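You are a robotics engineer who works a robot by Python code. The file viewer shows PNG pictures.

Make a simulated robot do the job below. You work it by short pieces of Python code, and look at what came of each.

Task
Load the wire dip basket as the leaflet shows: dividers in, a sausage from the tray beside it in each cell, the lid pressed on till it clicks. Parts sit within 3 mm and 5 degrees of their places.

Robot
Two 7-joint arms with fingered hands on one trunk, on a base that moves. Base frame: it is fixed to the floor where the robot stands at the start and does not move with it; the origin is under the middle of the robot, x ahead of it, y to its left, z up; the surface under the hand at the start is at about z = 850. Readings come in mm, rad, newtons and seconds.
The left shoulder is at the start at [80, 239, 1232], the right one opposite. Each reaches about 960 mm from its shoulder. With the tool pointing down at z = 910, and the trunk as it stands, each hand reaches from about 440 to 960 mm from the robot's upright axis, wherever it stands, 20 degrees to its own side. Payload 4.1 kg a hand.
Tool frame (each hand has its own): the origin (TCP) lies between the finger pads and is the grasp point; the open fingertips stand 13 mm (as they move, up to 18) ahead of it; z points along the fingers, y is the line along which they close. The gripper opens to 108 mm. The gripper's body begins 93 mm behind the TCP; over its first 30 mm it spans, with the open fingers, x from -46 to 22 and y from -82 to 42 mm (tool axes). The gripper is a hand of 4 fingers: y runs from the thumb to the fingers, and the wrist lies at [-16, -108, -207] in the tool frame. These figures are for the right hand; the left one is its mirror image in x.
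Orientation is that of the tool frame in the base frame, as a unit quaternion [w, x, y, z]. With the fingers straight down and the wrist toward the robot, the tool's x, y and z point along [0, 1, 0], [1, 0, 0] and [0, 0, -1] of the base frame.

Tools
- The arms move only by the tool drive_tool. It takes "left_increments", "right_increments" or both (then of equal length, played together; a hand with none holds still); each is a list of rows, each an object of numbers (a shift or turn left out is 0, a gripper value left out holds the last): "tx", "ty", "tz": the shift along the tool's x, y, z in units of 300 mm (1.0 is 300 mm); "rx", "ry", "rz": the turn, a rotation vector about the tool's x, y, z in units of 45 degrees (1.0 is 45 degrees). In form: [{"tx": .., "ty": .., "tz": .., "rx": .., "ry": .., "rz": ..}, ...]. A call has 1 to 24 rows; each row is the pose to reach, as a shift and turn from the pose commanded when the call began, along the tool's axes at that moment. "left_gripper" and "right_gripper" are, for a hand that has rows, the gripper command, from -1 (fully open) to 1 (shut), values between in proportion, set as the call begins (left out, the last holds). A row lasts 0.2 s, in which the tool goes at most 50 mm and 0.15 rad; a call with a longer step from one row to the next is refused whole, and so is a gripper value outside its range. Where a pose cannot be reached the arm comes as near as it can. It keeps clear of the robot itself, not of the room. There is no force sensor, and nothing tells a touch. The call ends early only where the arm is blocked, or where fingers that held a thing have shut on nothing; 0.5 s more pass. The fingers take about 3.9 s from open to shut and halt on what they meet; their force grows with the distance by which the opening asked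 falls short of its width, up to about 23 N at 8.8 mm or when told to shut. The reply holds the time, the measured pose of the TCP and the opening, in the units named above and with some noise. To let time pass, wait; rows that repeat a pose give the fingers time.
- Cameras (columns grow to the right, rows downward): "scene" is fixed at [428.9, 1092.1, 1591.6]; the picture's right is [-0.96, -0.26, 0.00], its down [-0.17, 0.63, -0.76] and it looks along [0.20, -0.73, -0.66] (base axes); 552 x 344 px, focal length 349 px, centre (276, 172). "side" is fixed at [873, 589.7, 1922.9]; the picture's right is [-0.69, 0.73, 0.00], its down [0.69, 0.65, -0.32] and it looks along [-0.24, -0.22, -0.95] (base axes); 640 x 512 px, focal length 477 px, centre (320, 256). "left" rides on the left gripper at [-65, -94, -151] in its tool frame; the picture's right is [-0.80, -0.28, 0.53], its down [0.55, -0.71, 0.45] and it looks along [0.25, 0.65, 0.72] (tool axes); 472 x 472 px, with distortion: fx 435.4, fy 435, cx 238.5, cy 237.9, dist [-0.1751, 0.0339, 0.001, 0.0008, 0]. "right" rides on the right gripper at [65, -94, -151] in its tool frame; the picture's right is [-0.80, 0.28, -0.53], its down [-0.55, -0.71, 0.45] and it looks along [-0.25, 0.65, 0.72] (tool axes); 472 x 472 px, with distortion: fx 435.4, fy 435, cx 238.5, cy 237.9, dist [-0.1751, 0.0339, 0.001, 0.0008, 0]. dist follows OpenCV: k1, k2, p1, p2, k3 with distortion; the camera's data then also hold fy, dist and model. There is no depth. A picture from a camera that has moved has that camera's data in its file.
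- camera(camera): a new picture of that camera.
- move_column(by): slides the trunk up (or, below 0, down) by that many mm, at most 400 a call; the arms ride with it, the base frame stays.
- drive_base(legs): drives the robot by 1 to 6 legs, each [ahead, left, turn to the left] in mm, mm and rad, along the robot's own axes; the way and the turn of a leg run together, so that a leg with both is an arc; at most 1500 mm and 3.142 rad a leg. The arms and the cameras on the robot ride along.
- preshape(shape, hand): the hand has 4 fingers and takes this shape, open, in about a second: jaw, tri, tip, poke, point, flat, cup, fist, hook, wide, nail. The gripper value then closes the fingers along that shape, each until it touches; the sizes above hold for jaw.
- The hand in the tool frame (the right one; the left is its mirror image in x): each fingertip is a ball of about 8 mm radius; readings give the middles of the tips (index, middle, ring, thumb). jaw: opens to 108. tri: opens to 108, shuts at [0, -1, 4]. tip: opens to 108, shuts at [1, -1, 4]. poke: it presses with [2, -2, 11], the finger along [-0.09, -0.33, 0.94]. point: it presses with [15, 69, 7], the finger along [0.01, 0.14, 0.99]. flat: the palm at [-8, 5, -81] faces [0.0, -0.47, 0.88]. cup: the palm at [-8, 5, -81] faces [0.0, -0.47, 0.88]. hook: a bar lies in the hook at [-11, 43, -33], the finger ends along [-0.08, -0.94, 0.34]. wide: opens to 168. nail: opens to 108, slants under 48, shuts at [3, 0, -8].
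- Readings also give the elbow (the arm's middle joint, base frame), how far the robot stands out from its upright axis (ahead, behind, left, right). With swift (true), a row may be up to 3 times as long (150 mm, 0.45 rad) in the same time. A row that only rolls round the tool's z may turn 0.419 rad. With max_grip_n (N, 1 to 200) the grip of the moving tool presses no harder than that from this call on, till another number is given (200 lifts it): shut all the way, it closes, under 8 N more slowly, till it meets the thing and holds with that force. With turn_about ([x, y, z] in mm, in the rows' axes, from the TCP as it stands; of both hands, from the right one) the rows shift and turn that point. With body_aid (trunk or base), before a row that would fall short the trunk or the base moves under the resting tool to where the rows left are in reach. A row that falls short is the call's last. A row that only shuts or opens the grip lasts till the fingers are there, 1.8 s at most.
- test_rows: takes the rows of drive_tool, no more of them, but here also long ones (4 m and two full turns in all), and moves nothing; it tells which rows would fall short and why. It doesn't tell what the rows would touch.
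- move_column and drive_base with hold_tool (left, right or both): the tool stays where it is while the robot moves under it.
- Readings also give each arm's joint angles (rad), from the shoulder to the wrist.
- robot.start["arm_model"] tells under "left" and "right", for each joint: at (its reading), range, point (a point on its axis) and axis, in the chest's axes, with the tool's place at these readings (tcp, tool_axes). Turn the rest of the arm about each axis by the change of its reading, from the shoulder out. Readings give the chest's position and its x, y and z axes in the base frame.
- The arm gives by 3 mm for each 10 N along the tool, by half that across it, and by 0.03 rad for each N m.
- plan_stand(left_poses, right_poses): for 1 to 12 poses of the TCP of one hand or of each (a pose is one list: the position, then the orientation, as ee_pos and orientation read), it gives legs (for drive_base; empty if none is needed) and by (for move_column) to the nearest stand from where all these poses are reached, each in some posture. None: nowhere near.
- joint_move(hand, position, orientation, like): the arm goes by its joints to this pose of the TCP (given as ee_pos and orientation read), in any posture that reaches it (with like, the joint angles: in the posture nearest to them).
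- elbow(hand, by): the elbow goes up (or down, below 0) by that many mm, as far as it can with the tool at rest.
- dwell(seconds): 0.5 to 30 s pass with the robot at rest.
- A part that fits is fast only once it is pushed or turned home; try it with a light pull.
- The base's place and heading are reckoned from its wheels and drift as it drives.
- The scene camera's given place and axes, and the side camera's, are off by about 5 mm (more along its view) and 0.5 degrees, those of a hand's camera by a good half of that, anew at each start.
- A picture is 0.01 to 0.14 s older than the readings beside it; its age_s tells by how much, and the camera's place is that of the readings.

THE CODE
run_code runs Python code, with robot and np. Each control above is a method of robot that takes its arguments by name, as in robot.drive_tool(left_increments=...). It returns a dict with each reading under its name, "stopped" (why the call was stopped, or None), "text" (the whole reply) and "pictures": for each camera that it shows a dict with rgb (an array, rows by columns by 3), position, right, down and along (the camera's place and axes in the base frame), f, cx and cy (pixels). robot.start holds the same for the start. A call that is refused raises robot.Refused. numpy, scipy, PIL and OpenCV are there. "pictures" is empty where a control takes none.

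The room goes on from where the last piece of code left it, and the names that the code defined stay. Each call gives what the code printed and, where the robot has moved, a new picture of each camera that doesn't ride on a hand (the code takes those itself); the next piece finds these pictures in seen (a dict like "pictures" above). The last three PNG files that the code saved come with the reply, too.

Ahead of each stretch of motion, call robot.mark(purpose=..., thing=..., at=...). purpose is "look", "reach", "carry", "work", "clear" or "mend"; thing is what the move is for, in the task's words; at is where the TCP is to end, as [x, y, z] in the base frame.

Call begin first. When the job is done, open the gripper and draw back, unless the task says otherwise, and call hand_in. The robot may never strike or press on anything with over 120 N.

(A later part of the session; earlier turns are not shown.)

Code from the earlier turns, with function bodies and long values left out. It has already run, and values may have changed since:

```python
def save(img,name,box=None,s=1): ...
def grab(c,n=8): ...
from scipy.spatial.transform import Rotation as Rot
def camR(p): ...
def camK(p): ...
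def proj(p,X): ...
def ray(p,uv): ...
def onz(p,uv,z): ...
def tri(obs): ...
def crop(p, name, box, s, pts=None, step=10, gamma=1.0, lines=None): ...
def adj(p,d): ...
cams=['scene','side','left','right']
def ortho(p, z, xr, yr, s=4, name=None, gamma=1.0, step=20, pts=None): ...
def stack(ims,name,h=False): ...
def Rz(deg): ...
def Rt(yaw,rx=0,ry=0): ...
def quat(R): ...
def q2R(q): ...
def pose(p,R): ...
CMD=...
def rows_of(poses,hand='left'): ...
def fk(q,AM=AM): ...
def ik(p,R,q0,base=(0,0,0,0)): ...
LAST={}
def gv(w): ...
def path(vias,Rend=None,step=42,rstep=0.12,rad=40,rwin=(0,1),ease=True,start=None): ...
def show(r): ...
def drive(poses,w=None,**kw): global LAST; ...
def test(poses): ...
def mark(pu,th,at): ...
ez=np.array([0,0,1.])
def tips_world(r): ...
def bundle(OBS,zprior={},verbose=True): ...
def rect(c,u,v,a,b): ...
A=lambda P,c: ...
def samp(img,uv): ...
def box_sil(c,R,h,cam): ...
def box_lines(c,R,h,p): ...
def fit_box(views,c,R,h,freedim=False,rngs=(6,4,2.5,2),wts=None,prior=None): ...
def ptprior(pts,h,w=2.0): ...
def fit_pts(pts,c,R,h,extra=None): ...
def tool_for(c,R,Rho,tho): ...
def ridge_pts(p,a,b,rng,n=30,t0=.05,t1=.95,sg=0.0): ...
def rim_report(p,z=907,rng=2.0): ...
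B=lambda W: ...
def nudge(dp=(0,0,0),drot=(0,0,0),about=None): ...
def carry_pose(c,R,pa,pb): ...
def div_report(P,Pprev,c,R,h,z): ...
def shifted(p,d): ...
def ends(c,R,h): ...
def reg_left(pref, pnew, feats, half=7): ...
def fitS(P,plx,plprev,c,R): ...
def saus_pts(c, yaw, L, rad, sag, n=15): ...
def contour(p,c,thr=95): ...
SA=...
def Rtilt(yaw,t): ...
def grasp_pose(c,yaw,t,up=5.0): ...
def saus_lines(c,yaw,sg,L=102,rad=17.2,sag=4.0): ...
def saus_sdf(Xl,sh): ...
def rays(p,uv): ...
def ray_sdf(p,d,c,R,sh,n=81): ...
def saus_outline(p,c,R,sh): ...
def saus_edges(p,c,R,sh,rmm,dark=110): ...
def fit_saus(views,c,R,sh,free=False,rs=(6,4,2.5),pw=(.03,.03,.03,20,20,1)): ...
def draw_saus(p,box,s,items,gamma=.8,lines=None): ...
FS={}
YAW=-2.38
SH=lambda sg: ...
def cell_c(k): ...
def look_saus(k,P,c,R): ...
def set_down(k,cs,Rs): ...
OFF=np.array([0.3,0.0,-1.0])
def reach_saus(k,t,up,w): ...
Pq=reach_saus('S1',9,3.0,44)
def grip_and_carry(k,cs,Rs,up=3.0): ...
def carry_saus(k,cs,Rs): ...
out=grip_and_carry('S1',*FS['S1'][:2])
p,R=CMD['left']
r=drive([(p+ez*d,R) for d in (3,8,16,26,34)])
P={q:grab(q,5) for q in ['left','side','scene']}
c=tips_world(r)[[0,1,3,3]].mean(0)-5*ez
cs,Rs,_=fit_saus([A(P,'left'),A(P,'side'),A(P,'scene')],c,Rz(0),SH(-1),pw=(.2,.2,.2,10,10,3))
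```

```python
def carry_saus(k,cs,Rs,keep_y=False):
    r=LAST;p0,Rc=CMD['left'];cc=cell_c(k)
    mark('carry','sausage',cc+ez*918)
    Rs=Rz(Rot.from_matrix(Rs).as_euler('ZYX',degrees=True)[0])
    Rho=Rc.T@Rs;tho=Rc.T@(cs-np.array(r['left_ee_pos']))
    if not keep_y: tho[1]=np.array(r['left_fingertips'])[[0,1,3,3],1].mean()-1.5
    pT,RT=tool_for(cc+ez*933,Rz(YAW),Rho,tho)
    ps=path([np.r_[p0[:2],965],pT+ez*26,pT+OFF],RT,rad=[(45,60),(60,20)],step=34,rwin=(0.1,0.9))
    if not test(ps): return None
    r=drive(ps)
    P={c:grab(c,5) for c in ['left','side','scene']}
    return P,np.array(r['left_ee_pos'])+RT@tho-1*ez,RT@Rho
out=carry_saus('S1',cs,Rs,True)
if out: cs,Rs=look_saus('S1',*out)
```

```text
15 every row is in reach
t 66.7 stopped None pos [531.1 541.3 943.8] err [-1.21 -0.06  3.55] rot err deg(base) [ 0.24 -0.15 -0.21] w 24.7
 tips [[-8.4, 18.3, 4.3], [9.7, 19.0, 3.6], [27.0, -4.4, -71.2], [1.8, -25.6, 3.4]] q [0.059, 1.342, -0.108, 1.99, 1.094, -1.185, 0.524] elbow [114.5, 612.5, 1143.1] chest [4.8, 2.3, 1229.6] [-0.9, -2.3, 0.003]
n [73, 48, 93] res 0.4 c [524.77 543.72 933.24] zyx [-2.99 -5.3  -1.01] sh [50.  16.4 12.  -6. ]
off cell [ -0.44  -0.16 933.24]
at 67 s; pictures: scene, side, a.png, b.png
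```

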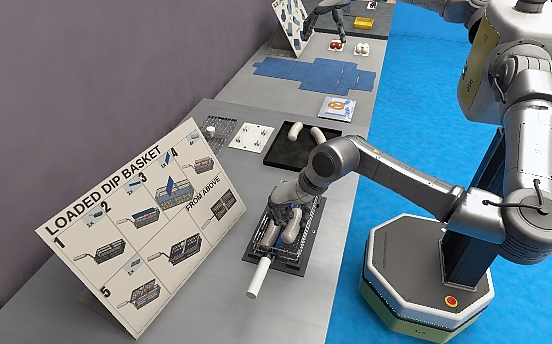

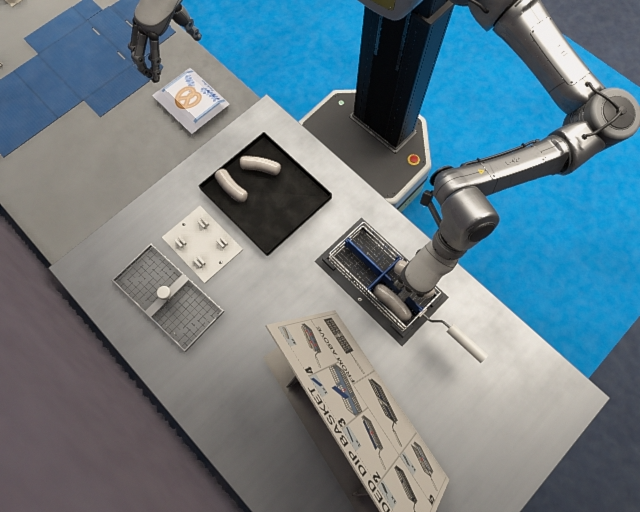

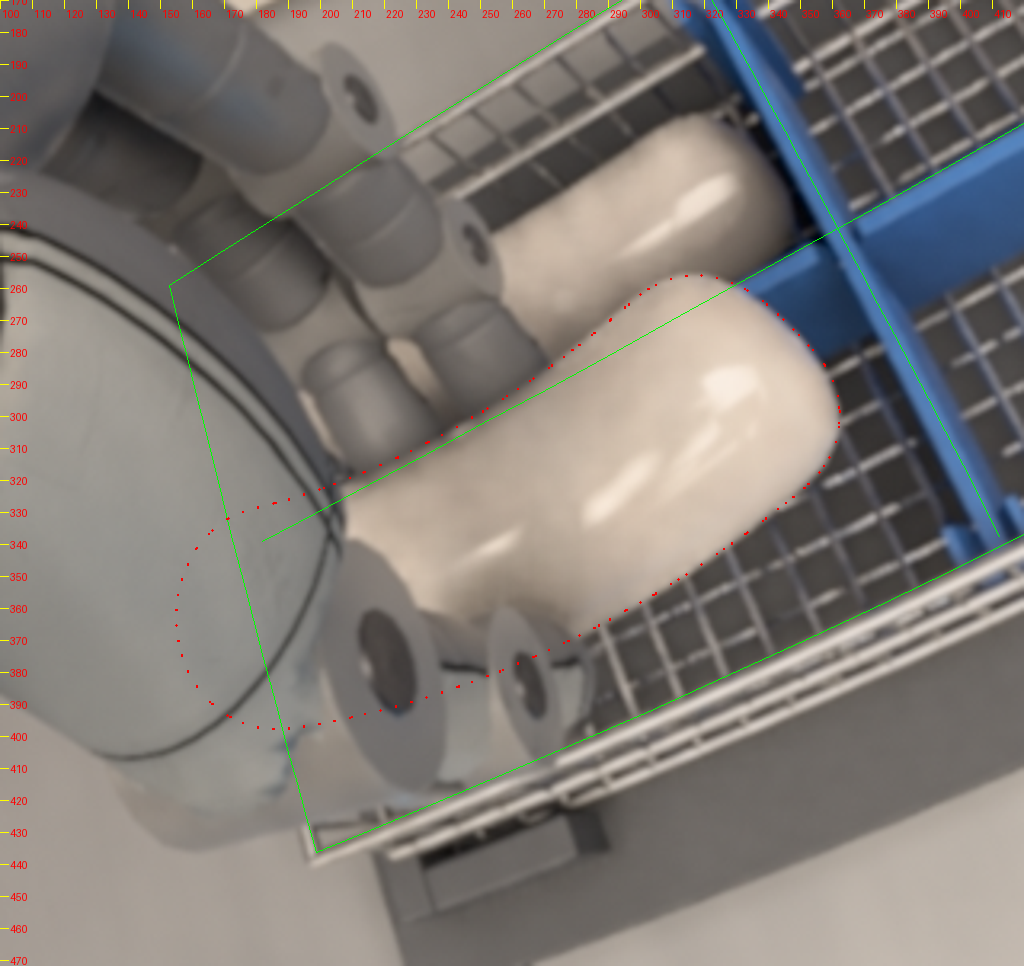

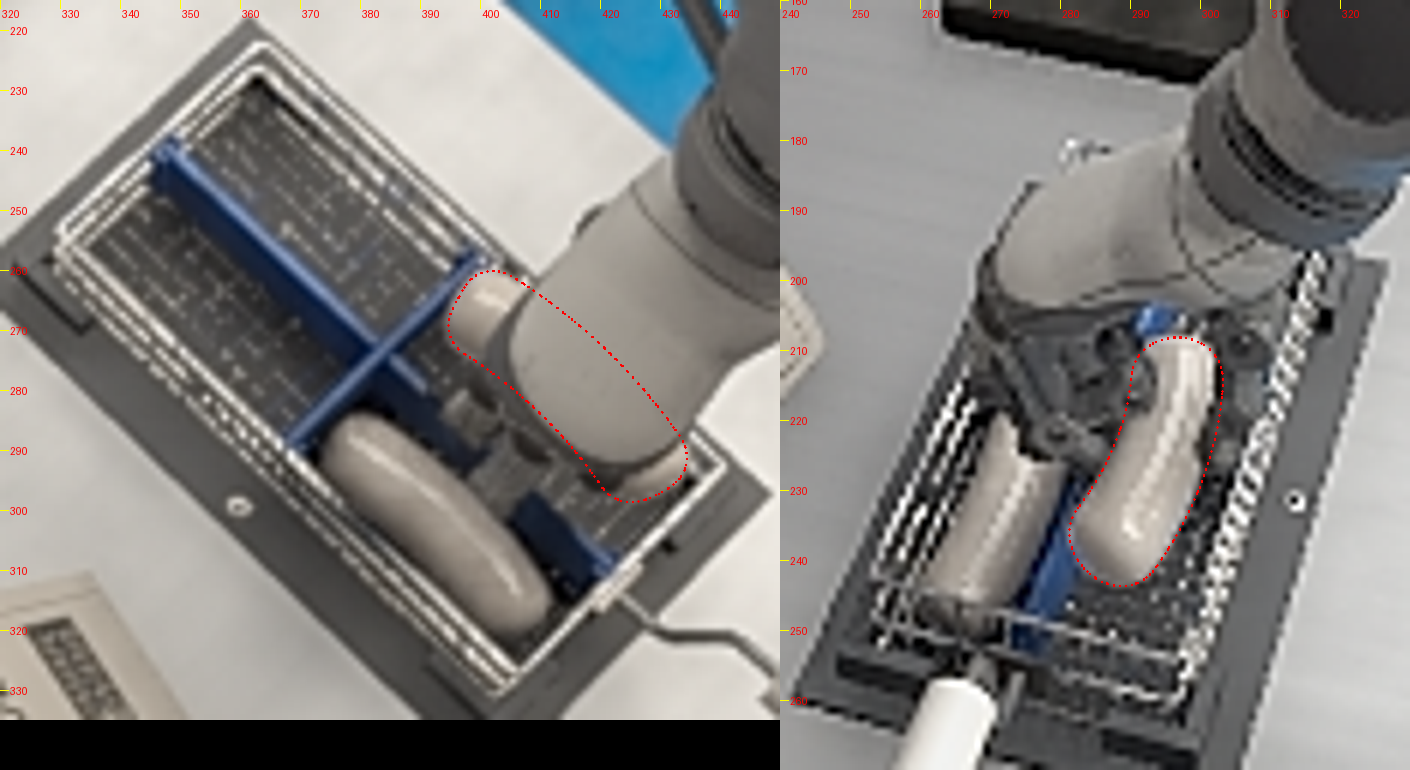

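```python
def set_down(k,cs,Rs,zt):
    cc=cell_c(k);tz=tips_world(LAST)[[0,1,3,3],2].mean()
    tz-=(LAST['left_ee_pos'][2]-CMD['left'][0][2]-1.2)*0.5
    d=cc-cs;d[2]=0
    dyaw=YAW-Rot.from_matrix(Rs).as_euler('ZYX',degrees=True)[0]
    p,R=nudge(d,(0,0,dyaw*0.8),cs);dz=tz-zt
    r=drive([(p-ez*dz*f,R) for f in (.15,.45,.8,1)])
    print(B(tips_world(r)))
    Pd=grab('left',3)
    mark('clear','sausage',p+ez*40)
    r=drive([CMD['left']],45)
    P={c:grab(c,4) for c in ['left','side','scene']}
    stack([crop(Pd,None,(100,170,420,472),2.2,gamma=.8),crop(P['left'],None,(100,170,420,472),2.2,gamma=.8)],'a.png',True)
    stack([crop(P['side'],None,(320,215,450,335),6,gamma=.8),crop(P['scene'],None,(240,160,330,270),7,gamma=.8)],'b.png',True)
set_down('S1',cs,Rs,916.5)
```

```text
t 68.0 stopped None pos [533.5 539.9 919.8] err [ 0.73 -1.66  2.58] rot err deg(base) [ 0.28 -0.15 -0.21] w 25.0
 tips [[-8.4, 18.3, 4.3], [9.7, 19.0, 3.6], [27.0, -4.4, -71.2], [1.8, -25.6, 3.4]] q [0.061, 1.306, -0.145, 1.97, 1.047, -1.164, 0.527] elbow [112.7, 607.2, 1127.4] chest [4.8, 2.3, 1229.6] [-0.9, -2.3, 0.003]
[[ -3.39  48.21 912.7 ]
 [ -4.11  66.31 913.37]
 [-17.12  82.22 990.96]
 [-47.33  54.72 920.38]]
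t 69.4 stopped None pos [532.6 540.3 920.4] err [-0.17 -1.26  3.18] rot err deg(base) [ 0.28 -0.15 -0.21] w 44.5
 tips [[-8.7, 30.2, 4.4], [9.7, 30.0, 4.3], [26.7, -7.2, -61.0], [3.6, -30.7, 3.1]] q [0.061, 1.306, -0.145, 1.97, 1.049, -1.164, 0.527] elbow [112.7, 607.2, 1127.4] chest [4.7, 2.2, 1229.6] [-0.9, -2.3, 0.003]
at 69 s; pictures: scene, side, a.png, b.png
```

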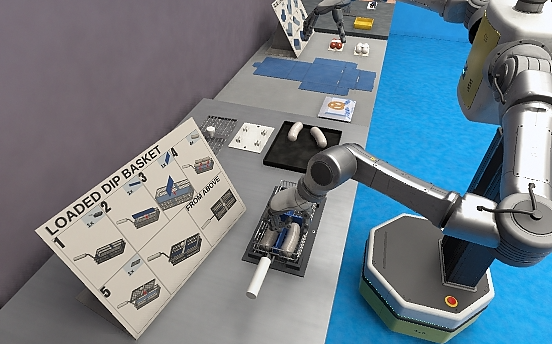

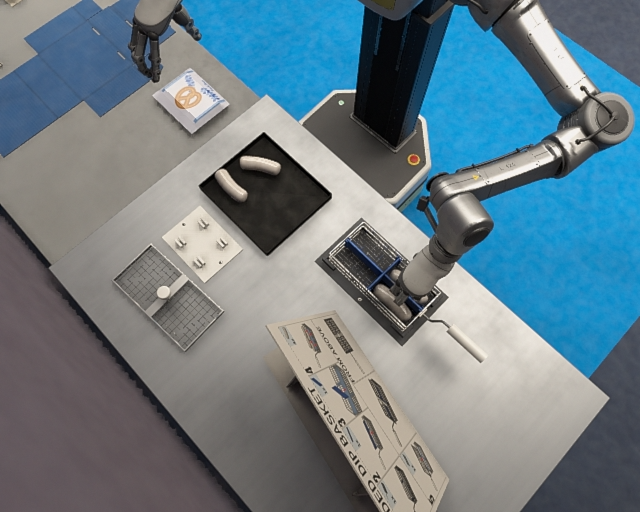

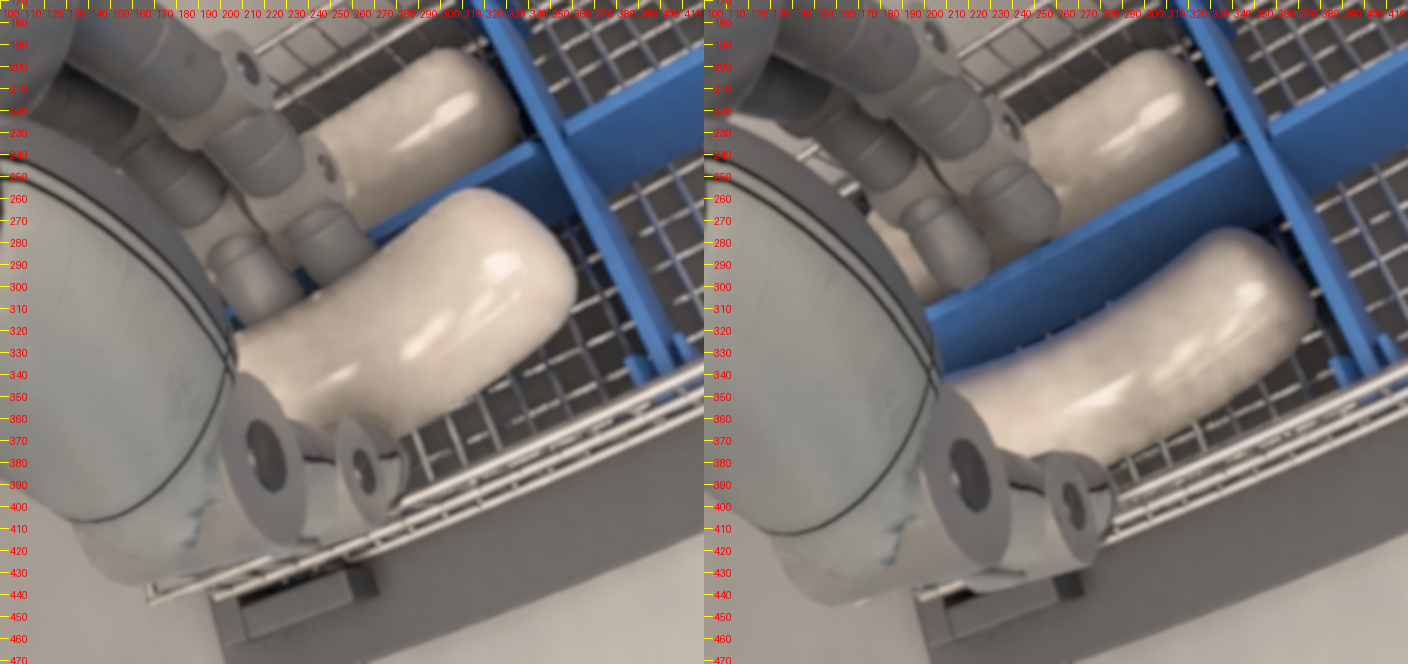

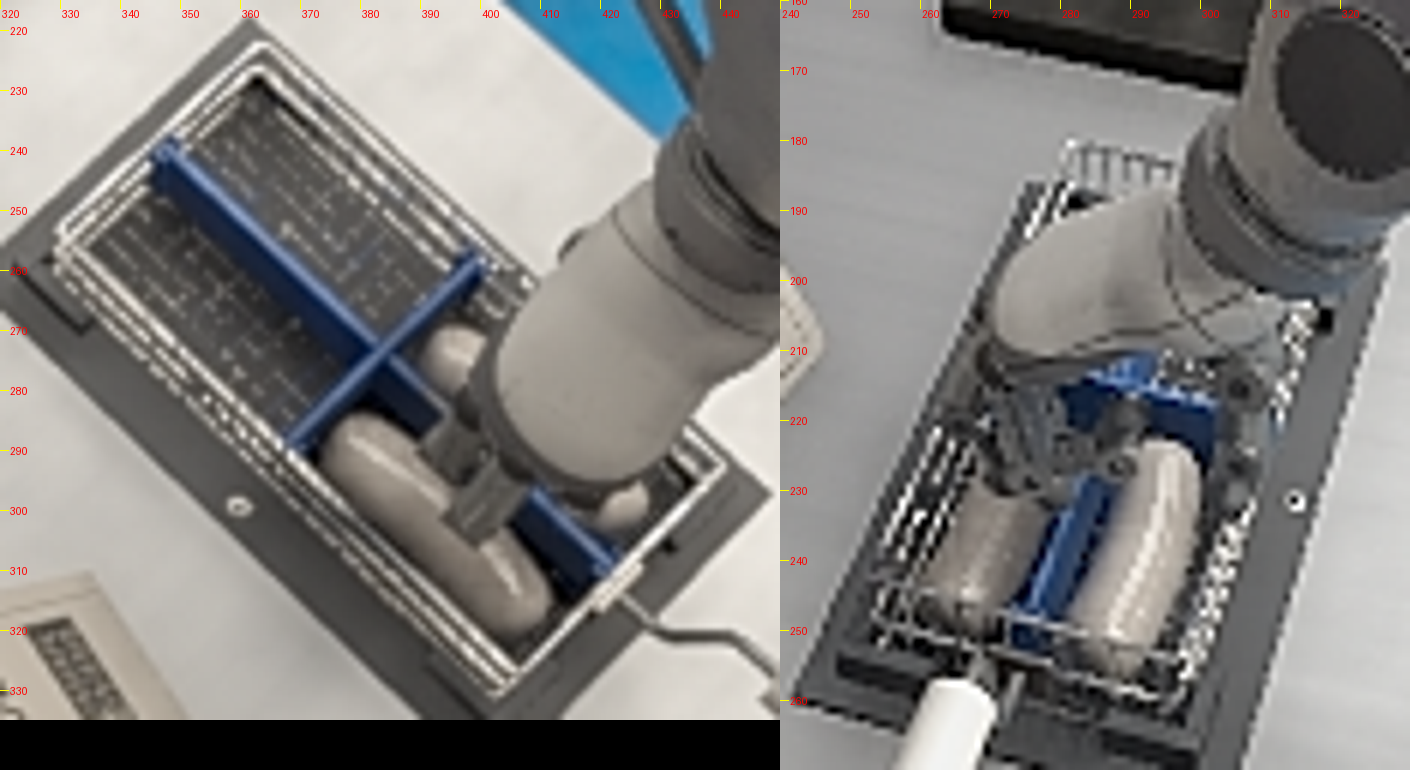

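```python
Pn={q:grab(q,4) for q in ['side','scene']}
for k in ['S3','S4']:
    FS[k]=fit_saus([A(Pn,'side'),A(Pn,'scene')],FS[k][0],FS[k][1],SH(SA[k][3]),False,rs=(3,2),pw=(.1,.1,2,200,200,1))
Pq=reach_saus('S3',8,3.0,46)
```

```text
n [87, 97] res 0.22 c [541.4   71.71 873.02] zyx [30.82  0.    0.01] sh [50.  16.4 12.  -6. ]
n [111, 118] res 0.24 c [634.71  60.78 872.15] zyx [-4.41  0.03  0.57] sh [50.  16.4 12.   6. ]
18 every row is in reach
t 74.2 stopped None pos [540.4  71.3 878.6] err [-2.4  -0.13  0.58] rot err deg(base) [-0.09 -0.28 -0.21] w 44.2
 tips [[-8.7, 30.2, 4.4], [9.7, 30.0, 4.3], [26.8, -8.2, -59.4], [3.6, -30.7, 3.1]] q [1.216, 0.688, -1.55, 2.169, 0.796, -1.71, 2.313] elbow [433.5, 383.9, 1156.3] chest [4.9, -0.1, 1229.0] [-0.9, -2.3, 0.003]
[[570.08  78.72 870.18]
 [560.56  94.46 870.23]
 [526.58  94.53 938.46]
 [512.03  58.7  879.68]]
at 74 s; pictures: scene, side, a.png, b.png
```

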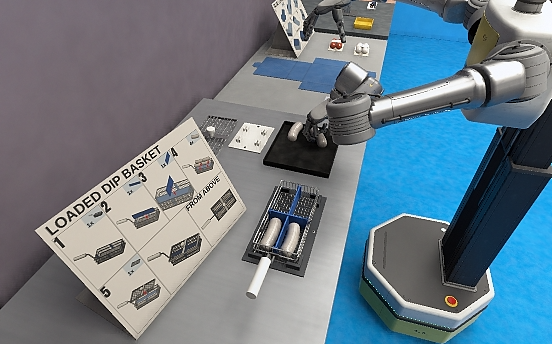

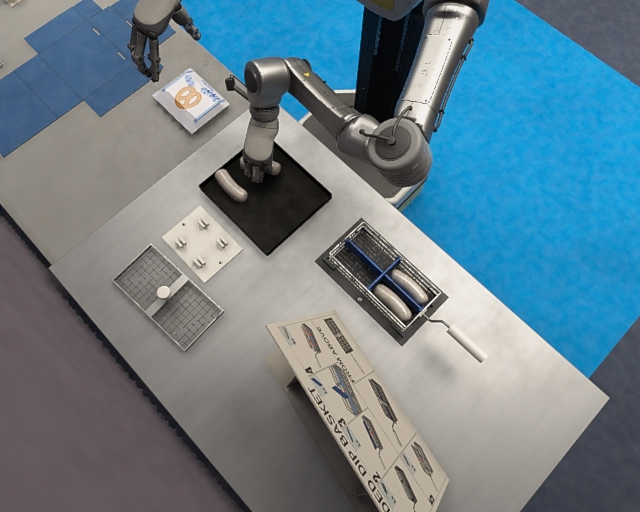

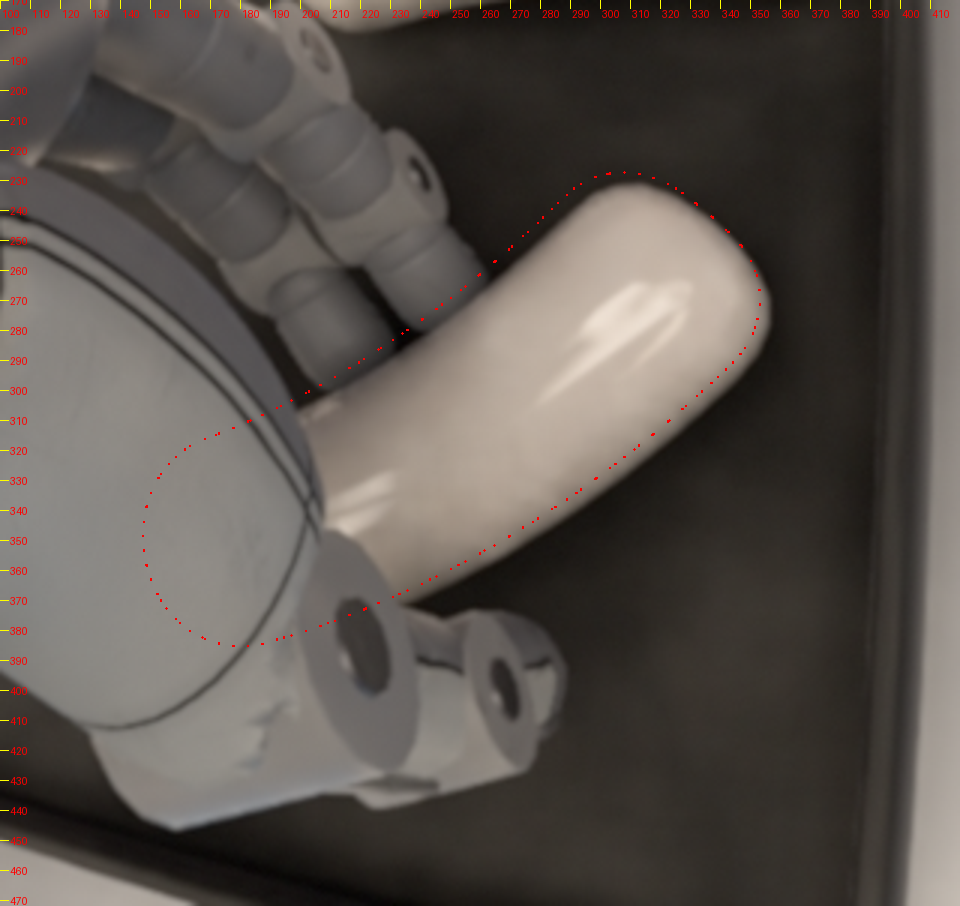

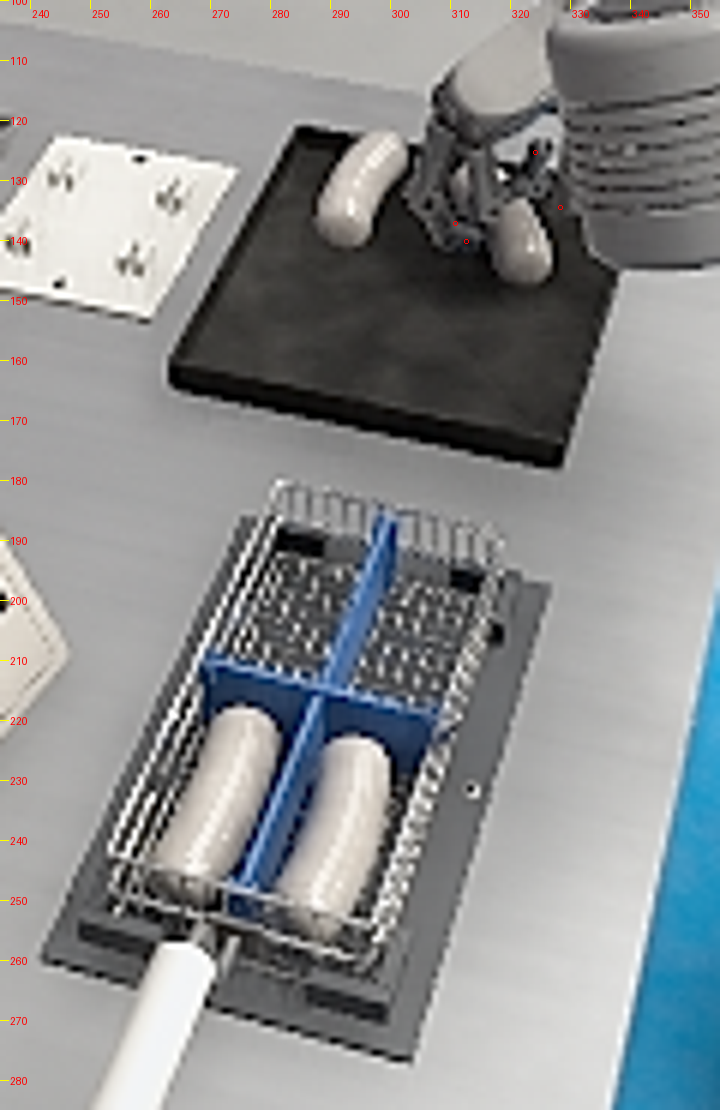

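```python
def grip_and_carry(k):
    r=drive([CMD['left']],0,max_grip_n=7)
    T_=np.array(r['left_fingertips']);sep=T_[:2,1].mean()-T_[3,1]
    if not 40<sep<49: print('check grip',sep);return None
    return carry_saus(k,FS[k][0]-2*ez,FS[k][1])
out=grip_and_carry('S3')
if out: cs,Rs=look_saus('S3',*out)
```

```text
t 75.7 stopped None pos [540.5  71.1 878.5] err [-2.3  -0.33  0.48] rot err deg(base) [-0.09 -0.28 -0.21] w 27.8
 tips [[-9.0, 22.3, 5.2], [9.3, 22.0, 4.9], [26.6, -7.1, -64.9], [0.8, -23.1, 2.2]] q [1.216, 0.686, -1.55, 2.168, 0.796, -1.71, 2.313] elbow [433.2, 382.5, 1156.6] chest [5.0, -0.2, 1229.0] [-0.9, -2.3, 0.003]
17 every row is in reach
t 79.7 stopped None pos [522.7 426.8 939.1] err [-0.9   0.43  0.19] rot err deg(base) [ 0.01 -0.05  0.19] w 27.7
 tips [[-9.9, 22.4, 4.6], [9.0, 22.2, 4.7], [26.8, -4.4, -71.8], [0.8, -23.1, 2.2]] q [0.976, 1.691, -1.445, 2.251, 0.864, -0.754, 1.127] elbow [174.4, 604.9, 1300.3] chest [5.4, 1.2, 1232.2] [-0.9, -2.3, 0.003]
n [83, 32, 72] res 0.41 c [518.9  424.66 935.5 ] zyx [-2.77  0.71 -1.23] sh [50.  16.4 12.  -6. ]
off cell [ -1.36  -1.96 935.5 ]
at 80 s; pictures: scene, side, a.png, b.png
```

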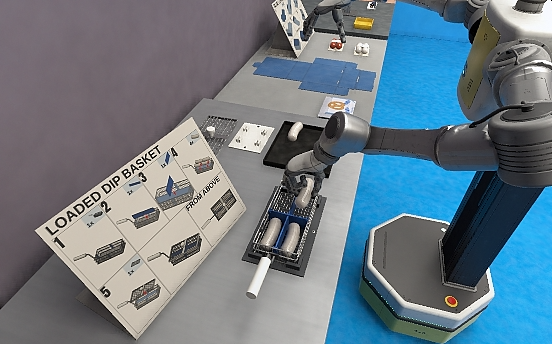

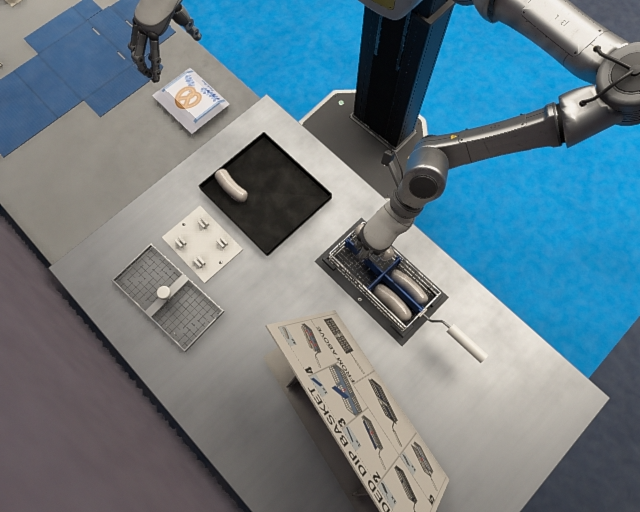

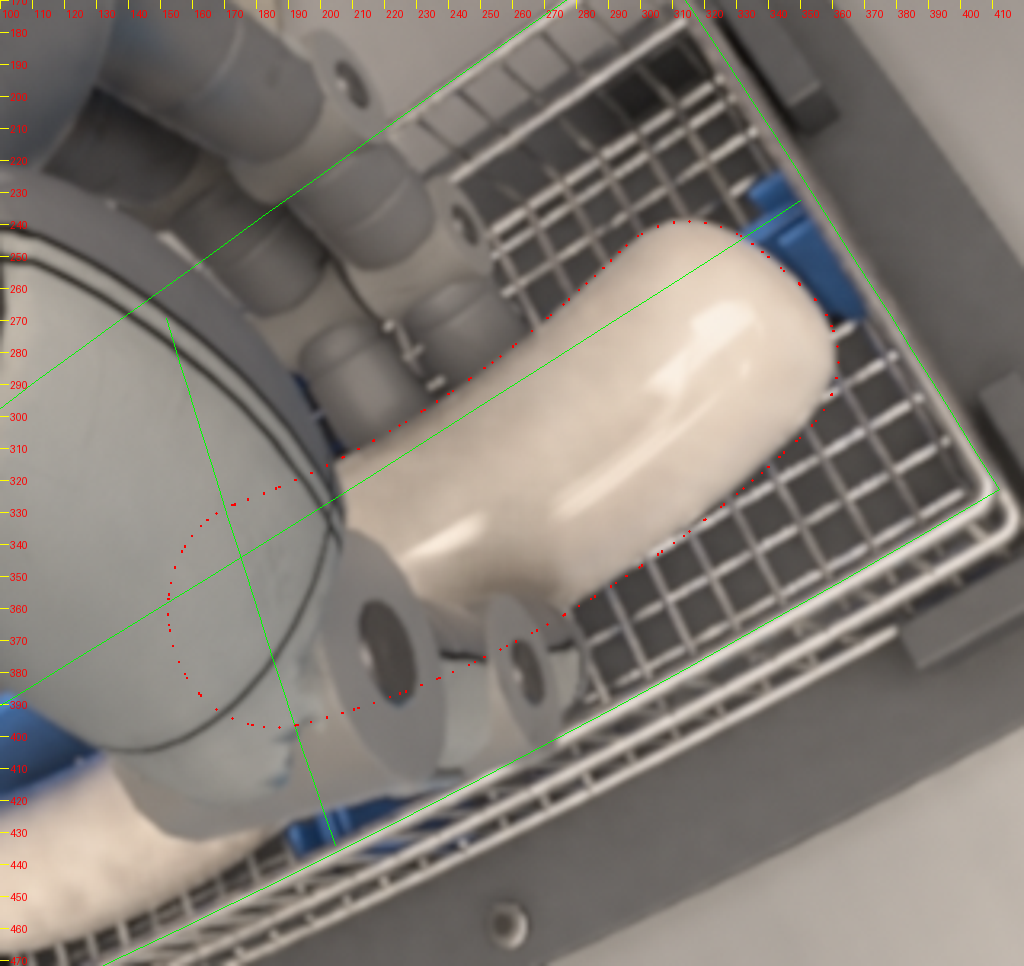

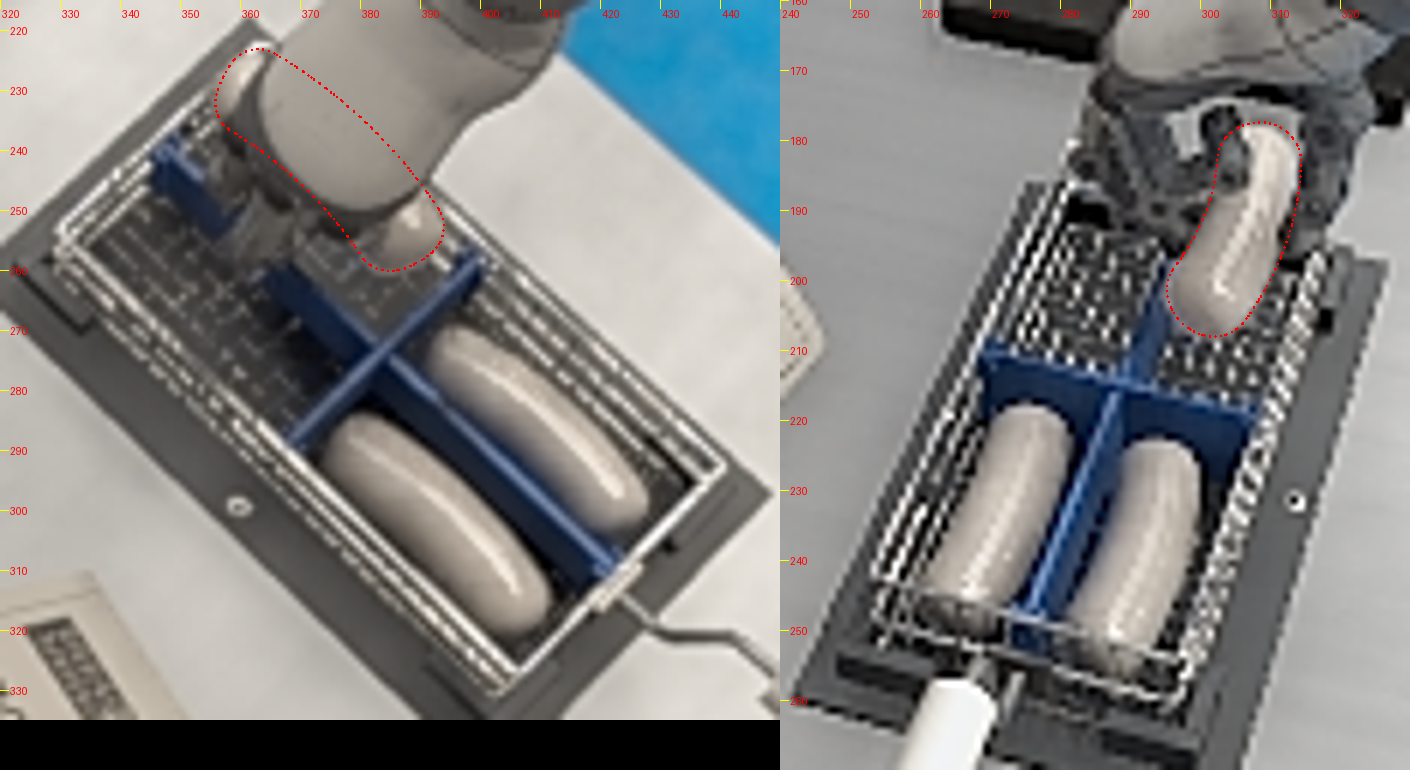

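```python
set_down('S3',cs,Rs,915.5)
```

```text
t 81.8 stopped None pos [524.4 426.8 919.1] err [-0.63 -1.5   0.96] rot err deg(base) [ 0.01 -0.22 -0.13] w 27.9
 tips [[-9.9, 22.4, 4.6], [9.0, 22.2, 4.7], [26.8, -4.4, -71.8], [0.8, -23.1, 2.2]] q [0.991, 1.667, -1.517, 2.225, 0.799, -0.719, 1.169] elbow [178.8, 605.9, 1292.8] chest [4.4, 2.4, 1229.6] [-0.9, -2.3, 0.003]
[[ -4.25 -68.12 911.51]
 [ -4.52 -49.22 911.44]
 [-20.57 -31.49 990.84]
 [-49.04 -57.56 920.05]]
t 83.2 stopped None pos [524.7 426.6 918.9] err [-0.33 -1.7   0.76] rot err deg(base) [ 0.01 -0.22 -0.13] w 41.7
 tips [[-9.2, 29.8, 4.8], [8.3, 30.2, 4.5], [26.6, -8.9, -60.3], [2.7, -29.6, 2.3]] q [0.993, 1.667, -1.517, 2.224, 0.801, -0.719, 1.168] elbow [178.8, 605.9, 1292.8] chest [4.4, 2.4, 1229.6] [-0.9, -2.3, 0.003]
at 83 s; pictures: scene, side, a.png, b.png
```

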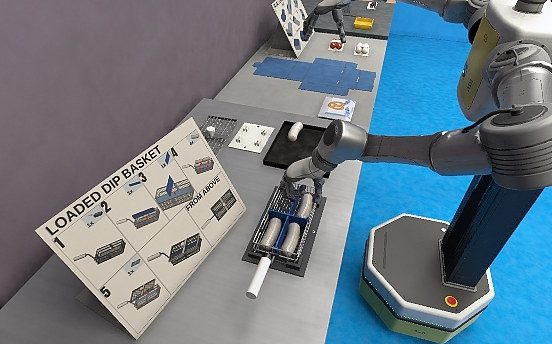

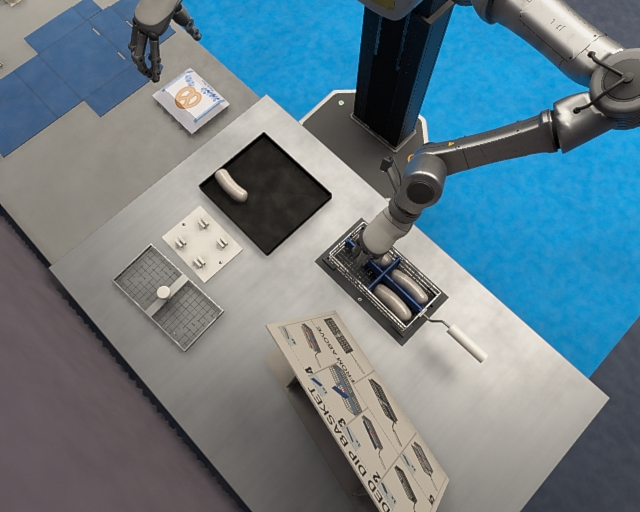

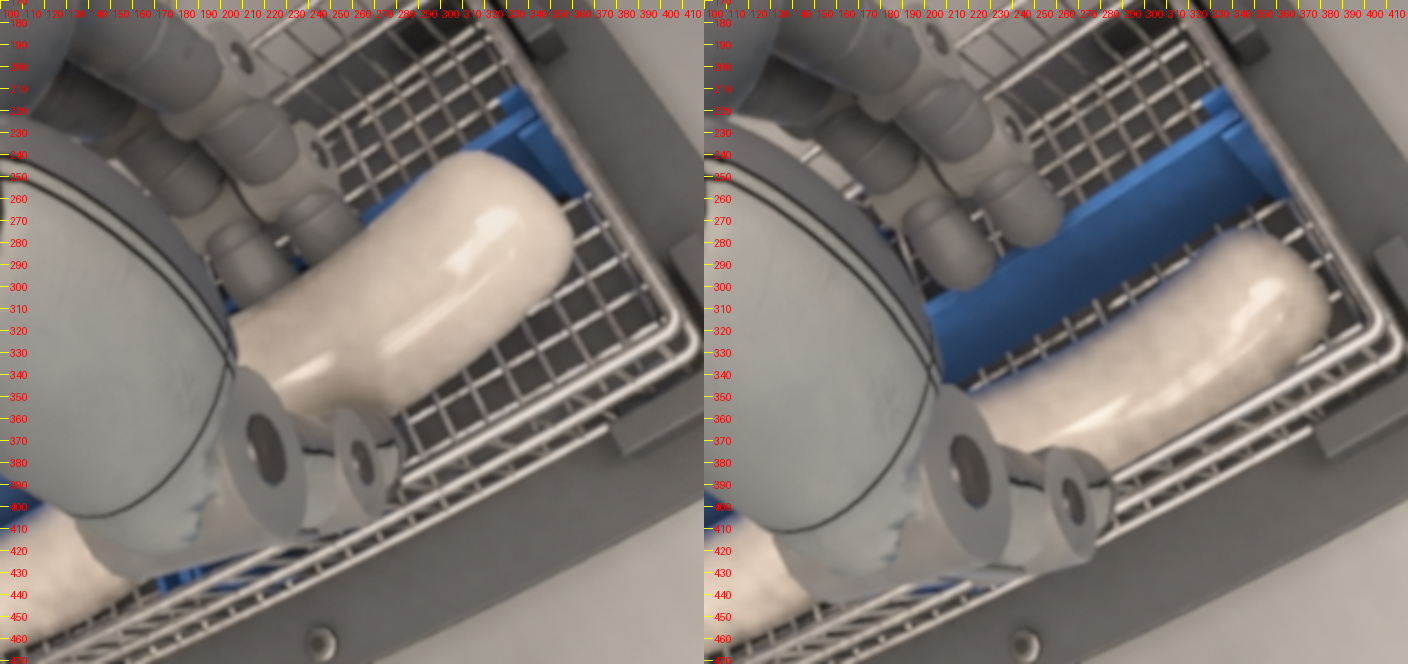

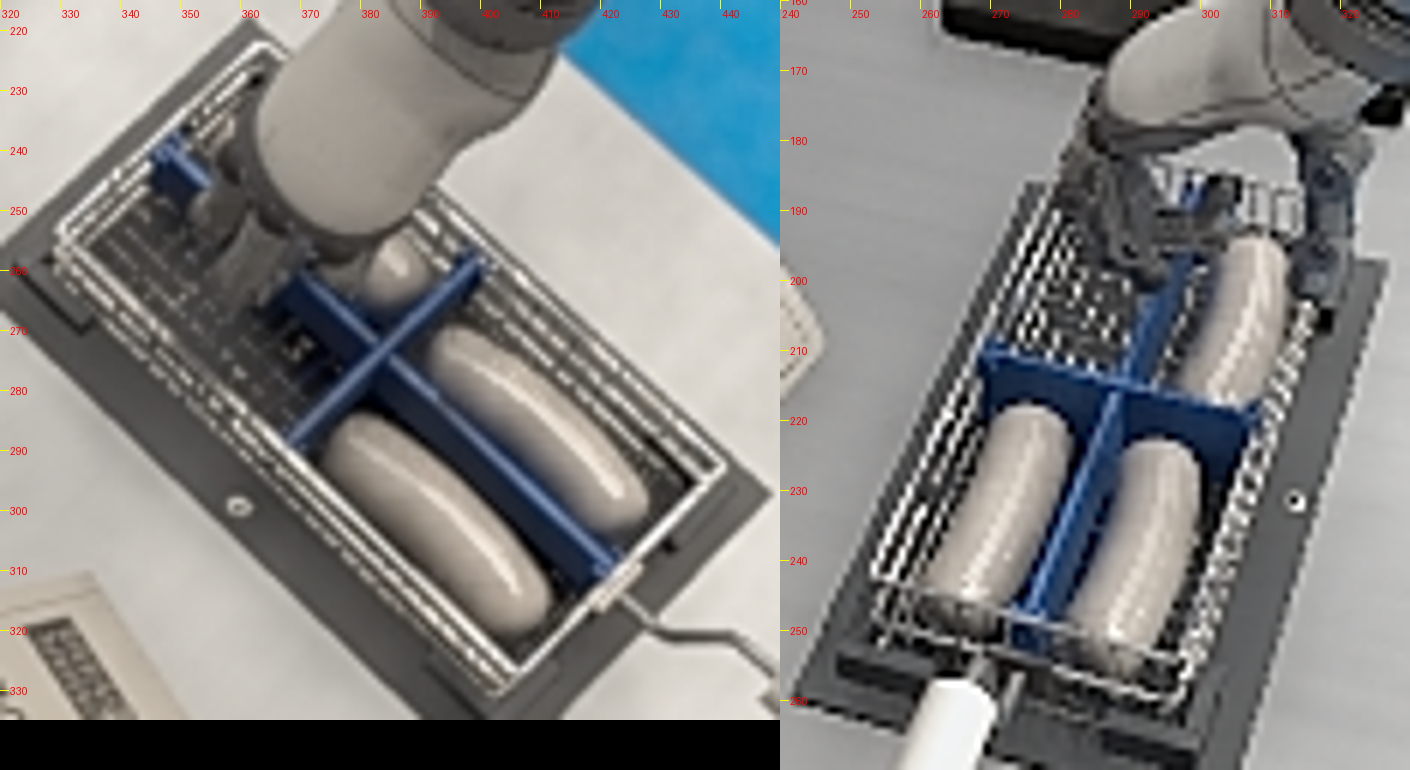

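```python
Pq=reach_saus('S4',-4,4.0,48)
```

```text
15 every row is in reach
t 87.4 stopped None pos [633.   59.2 878.2] err [-2.   -0.78 -0.91] rot err deg(base) [ 0.15 -0.06  0.03] w 45.7
 tips [[-9.4, 32.7, 5.1], [10.2, 31.9, 5.1], [26.6, -8.9, -60.3], [3.3, -32.5, 3.0]] q [1.143, 0.737, -1.534, 1.983, 0.415, -1.29, 1.676] elbow [419.0, 408.7, 1141.0] chest [5.4, -0.3, 1229.8] [-0.9, -2.3, 0.003]
[[665.17  47.32 875.4 ]
 [665.87  66.92 875.39]
 [621.92  86.56 937.79]
 [601.14  64.96 872.92]]
at 87 s; pictures: scene, side, a.png, b.png
```

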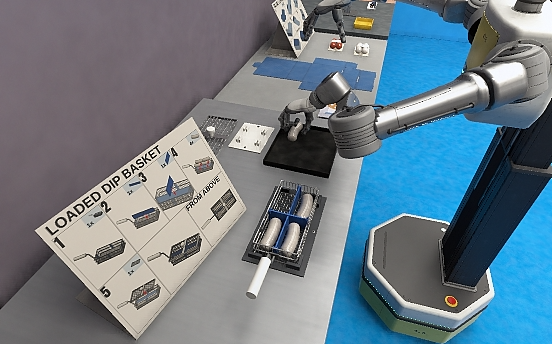

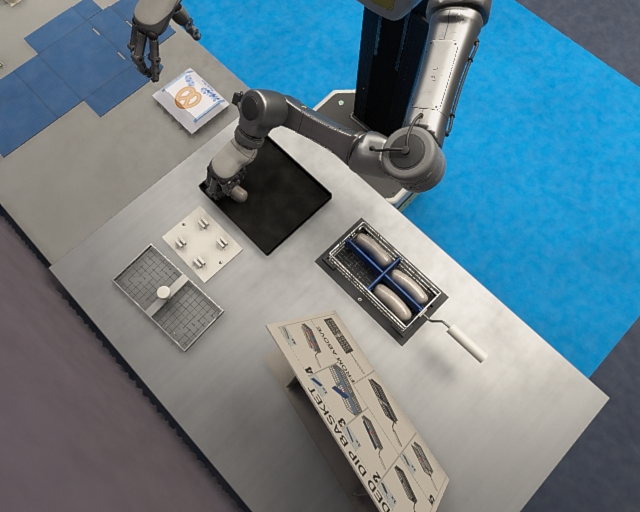

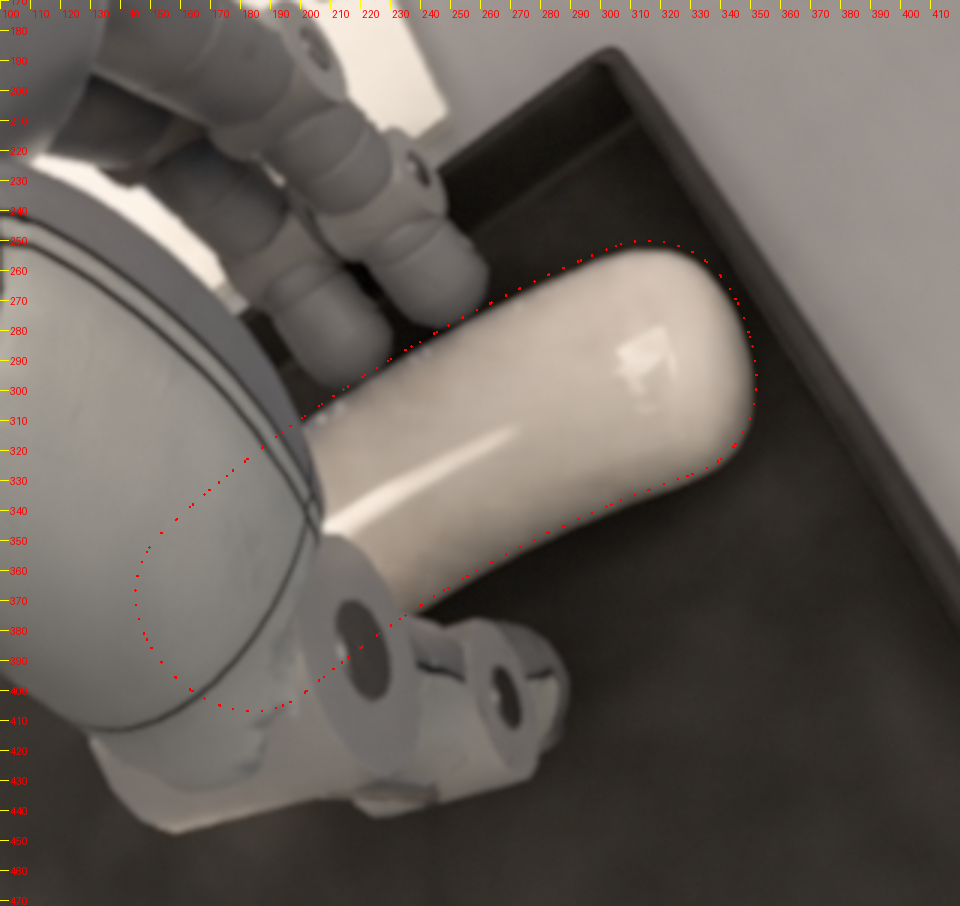

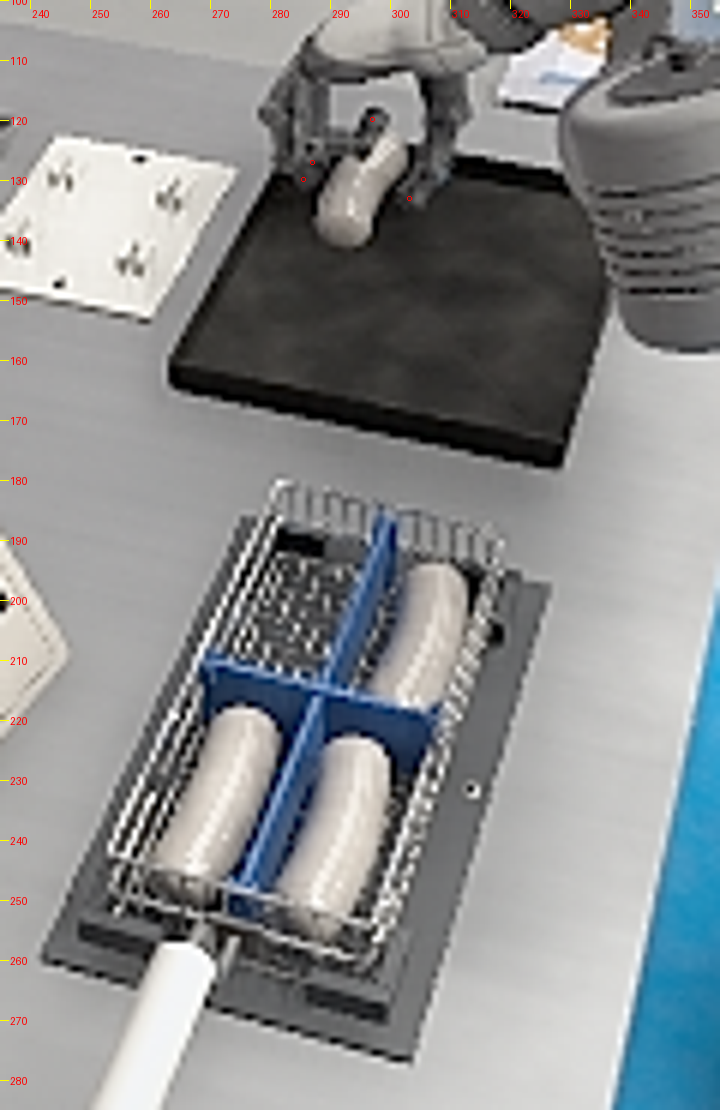

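```python
out=grip_and_carry('S4')
if out: cs,Rs=look_saus('S4',*out)
```

```text
t 88.9 stopped None pos [632.9  59.6 878. ] err [-2.1  -0.38 -1.11] rot err deg(base) [ 0.15 -0.06  0.03] w 26.6
 tips [[-9.4, 20.0, 5.0], [9.2, 21.4, 4.3], [27.5, -6.8, -64.4], [1.2, -22.0, 3.1]] q [1.143, 0.737, -1.536, 1.983, 0.415, -1.29, 1.676] elbow [416.4, 405.9, 1139.6] chest [5.5, -0.2, 1229.8] [-0.9, -2.3, 0.003]
17 every row is in reach
t 93.2 stopped None pos [582.2 421.4 940.6] err [ 0.28 -1.29  0.52] rot err deg(base) [-0.23 -0.05 -0.3 ] w 24.6
 tips [[-9.7, 19.6, 4.7], [9.1, 20.8, 5.7], [27.0, -5.8, -71.3], [1.2, -22.0, 3.1]] q [0.925, 1.625, -1.436, 2.149, 0.531, -0.637, 1.346] elbow [189.7, 605.7, 1280.2] chest [5.5, 1.9, 1229.4] [-0.9, -2.3, 0.003]
n [65, 22, 81] res 0.3 c [580.72 425.53 936.22] zyx [-1.99  2.56 -1.88] sh [50.  16.4 12.   6. ]
off cell [  0.58   1.48 936.22]
at 93 s; pictures: scene, side, a.png, b.png
```

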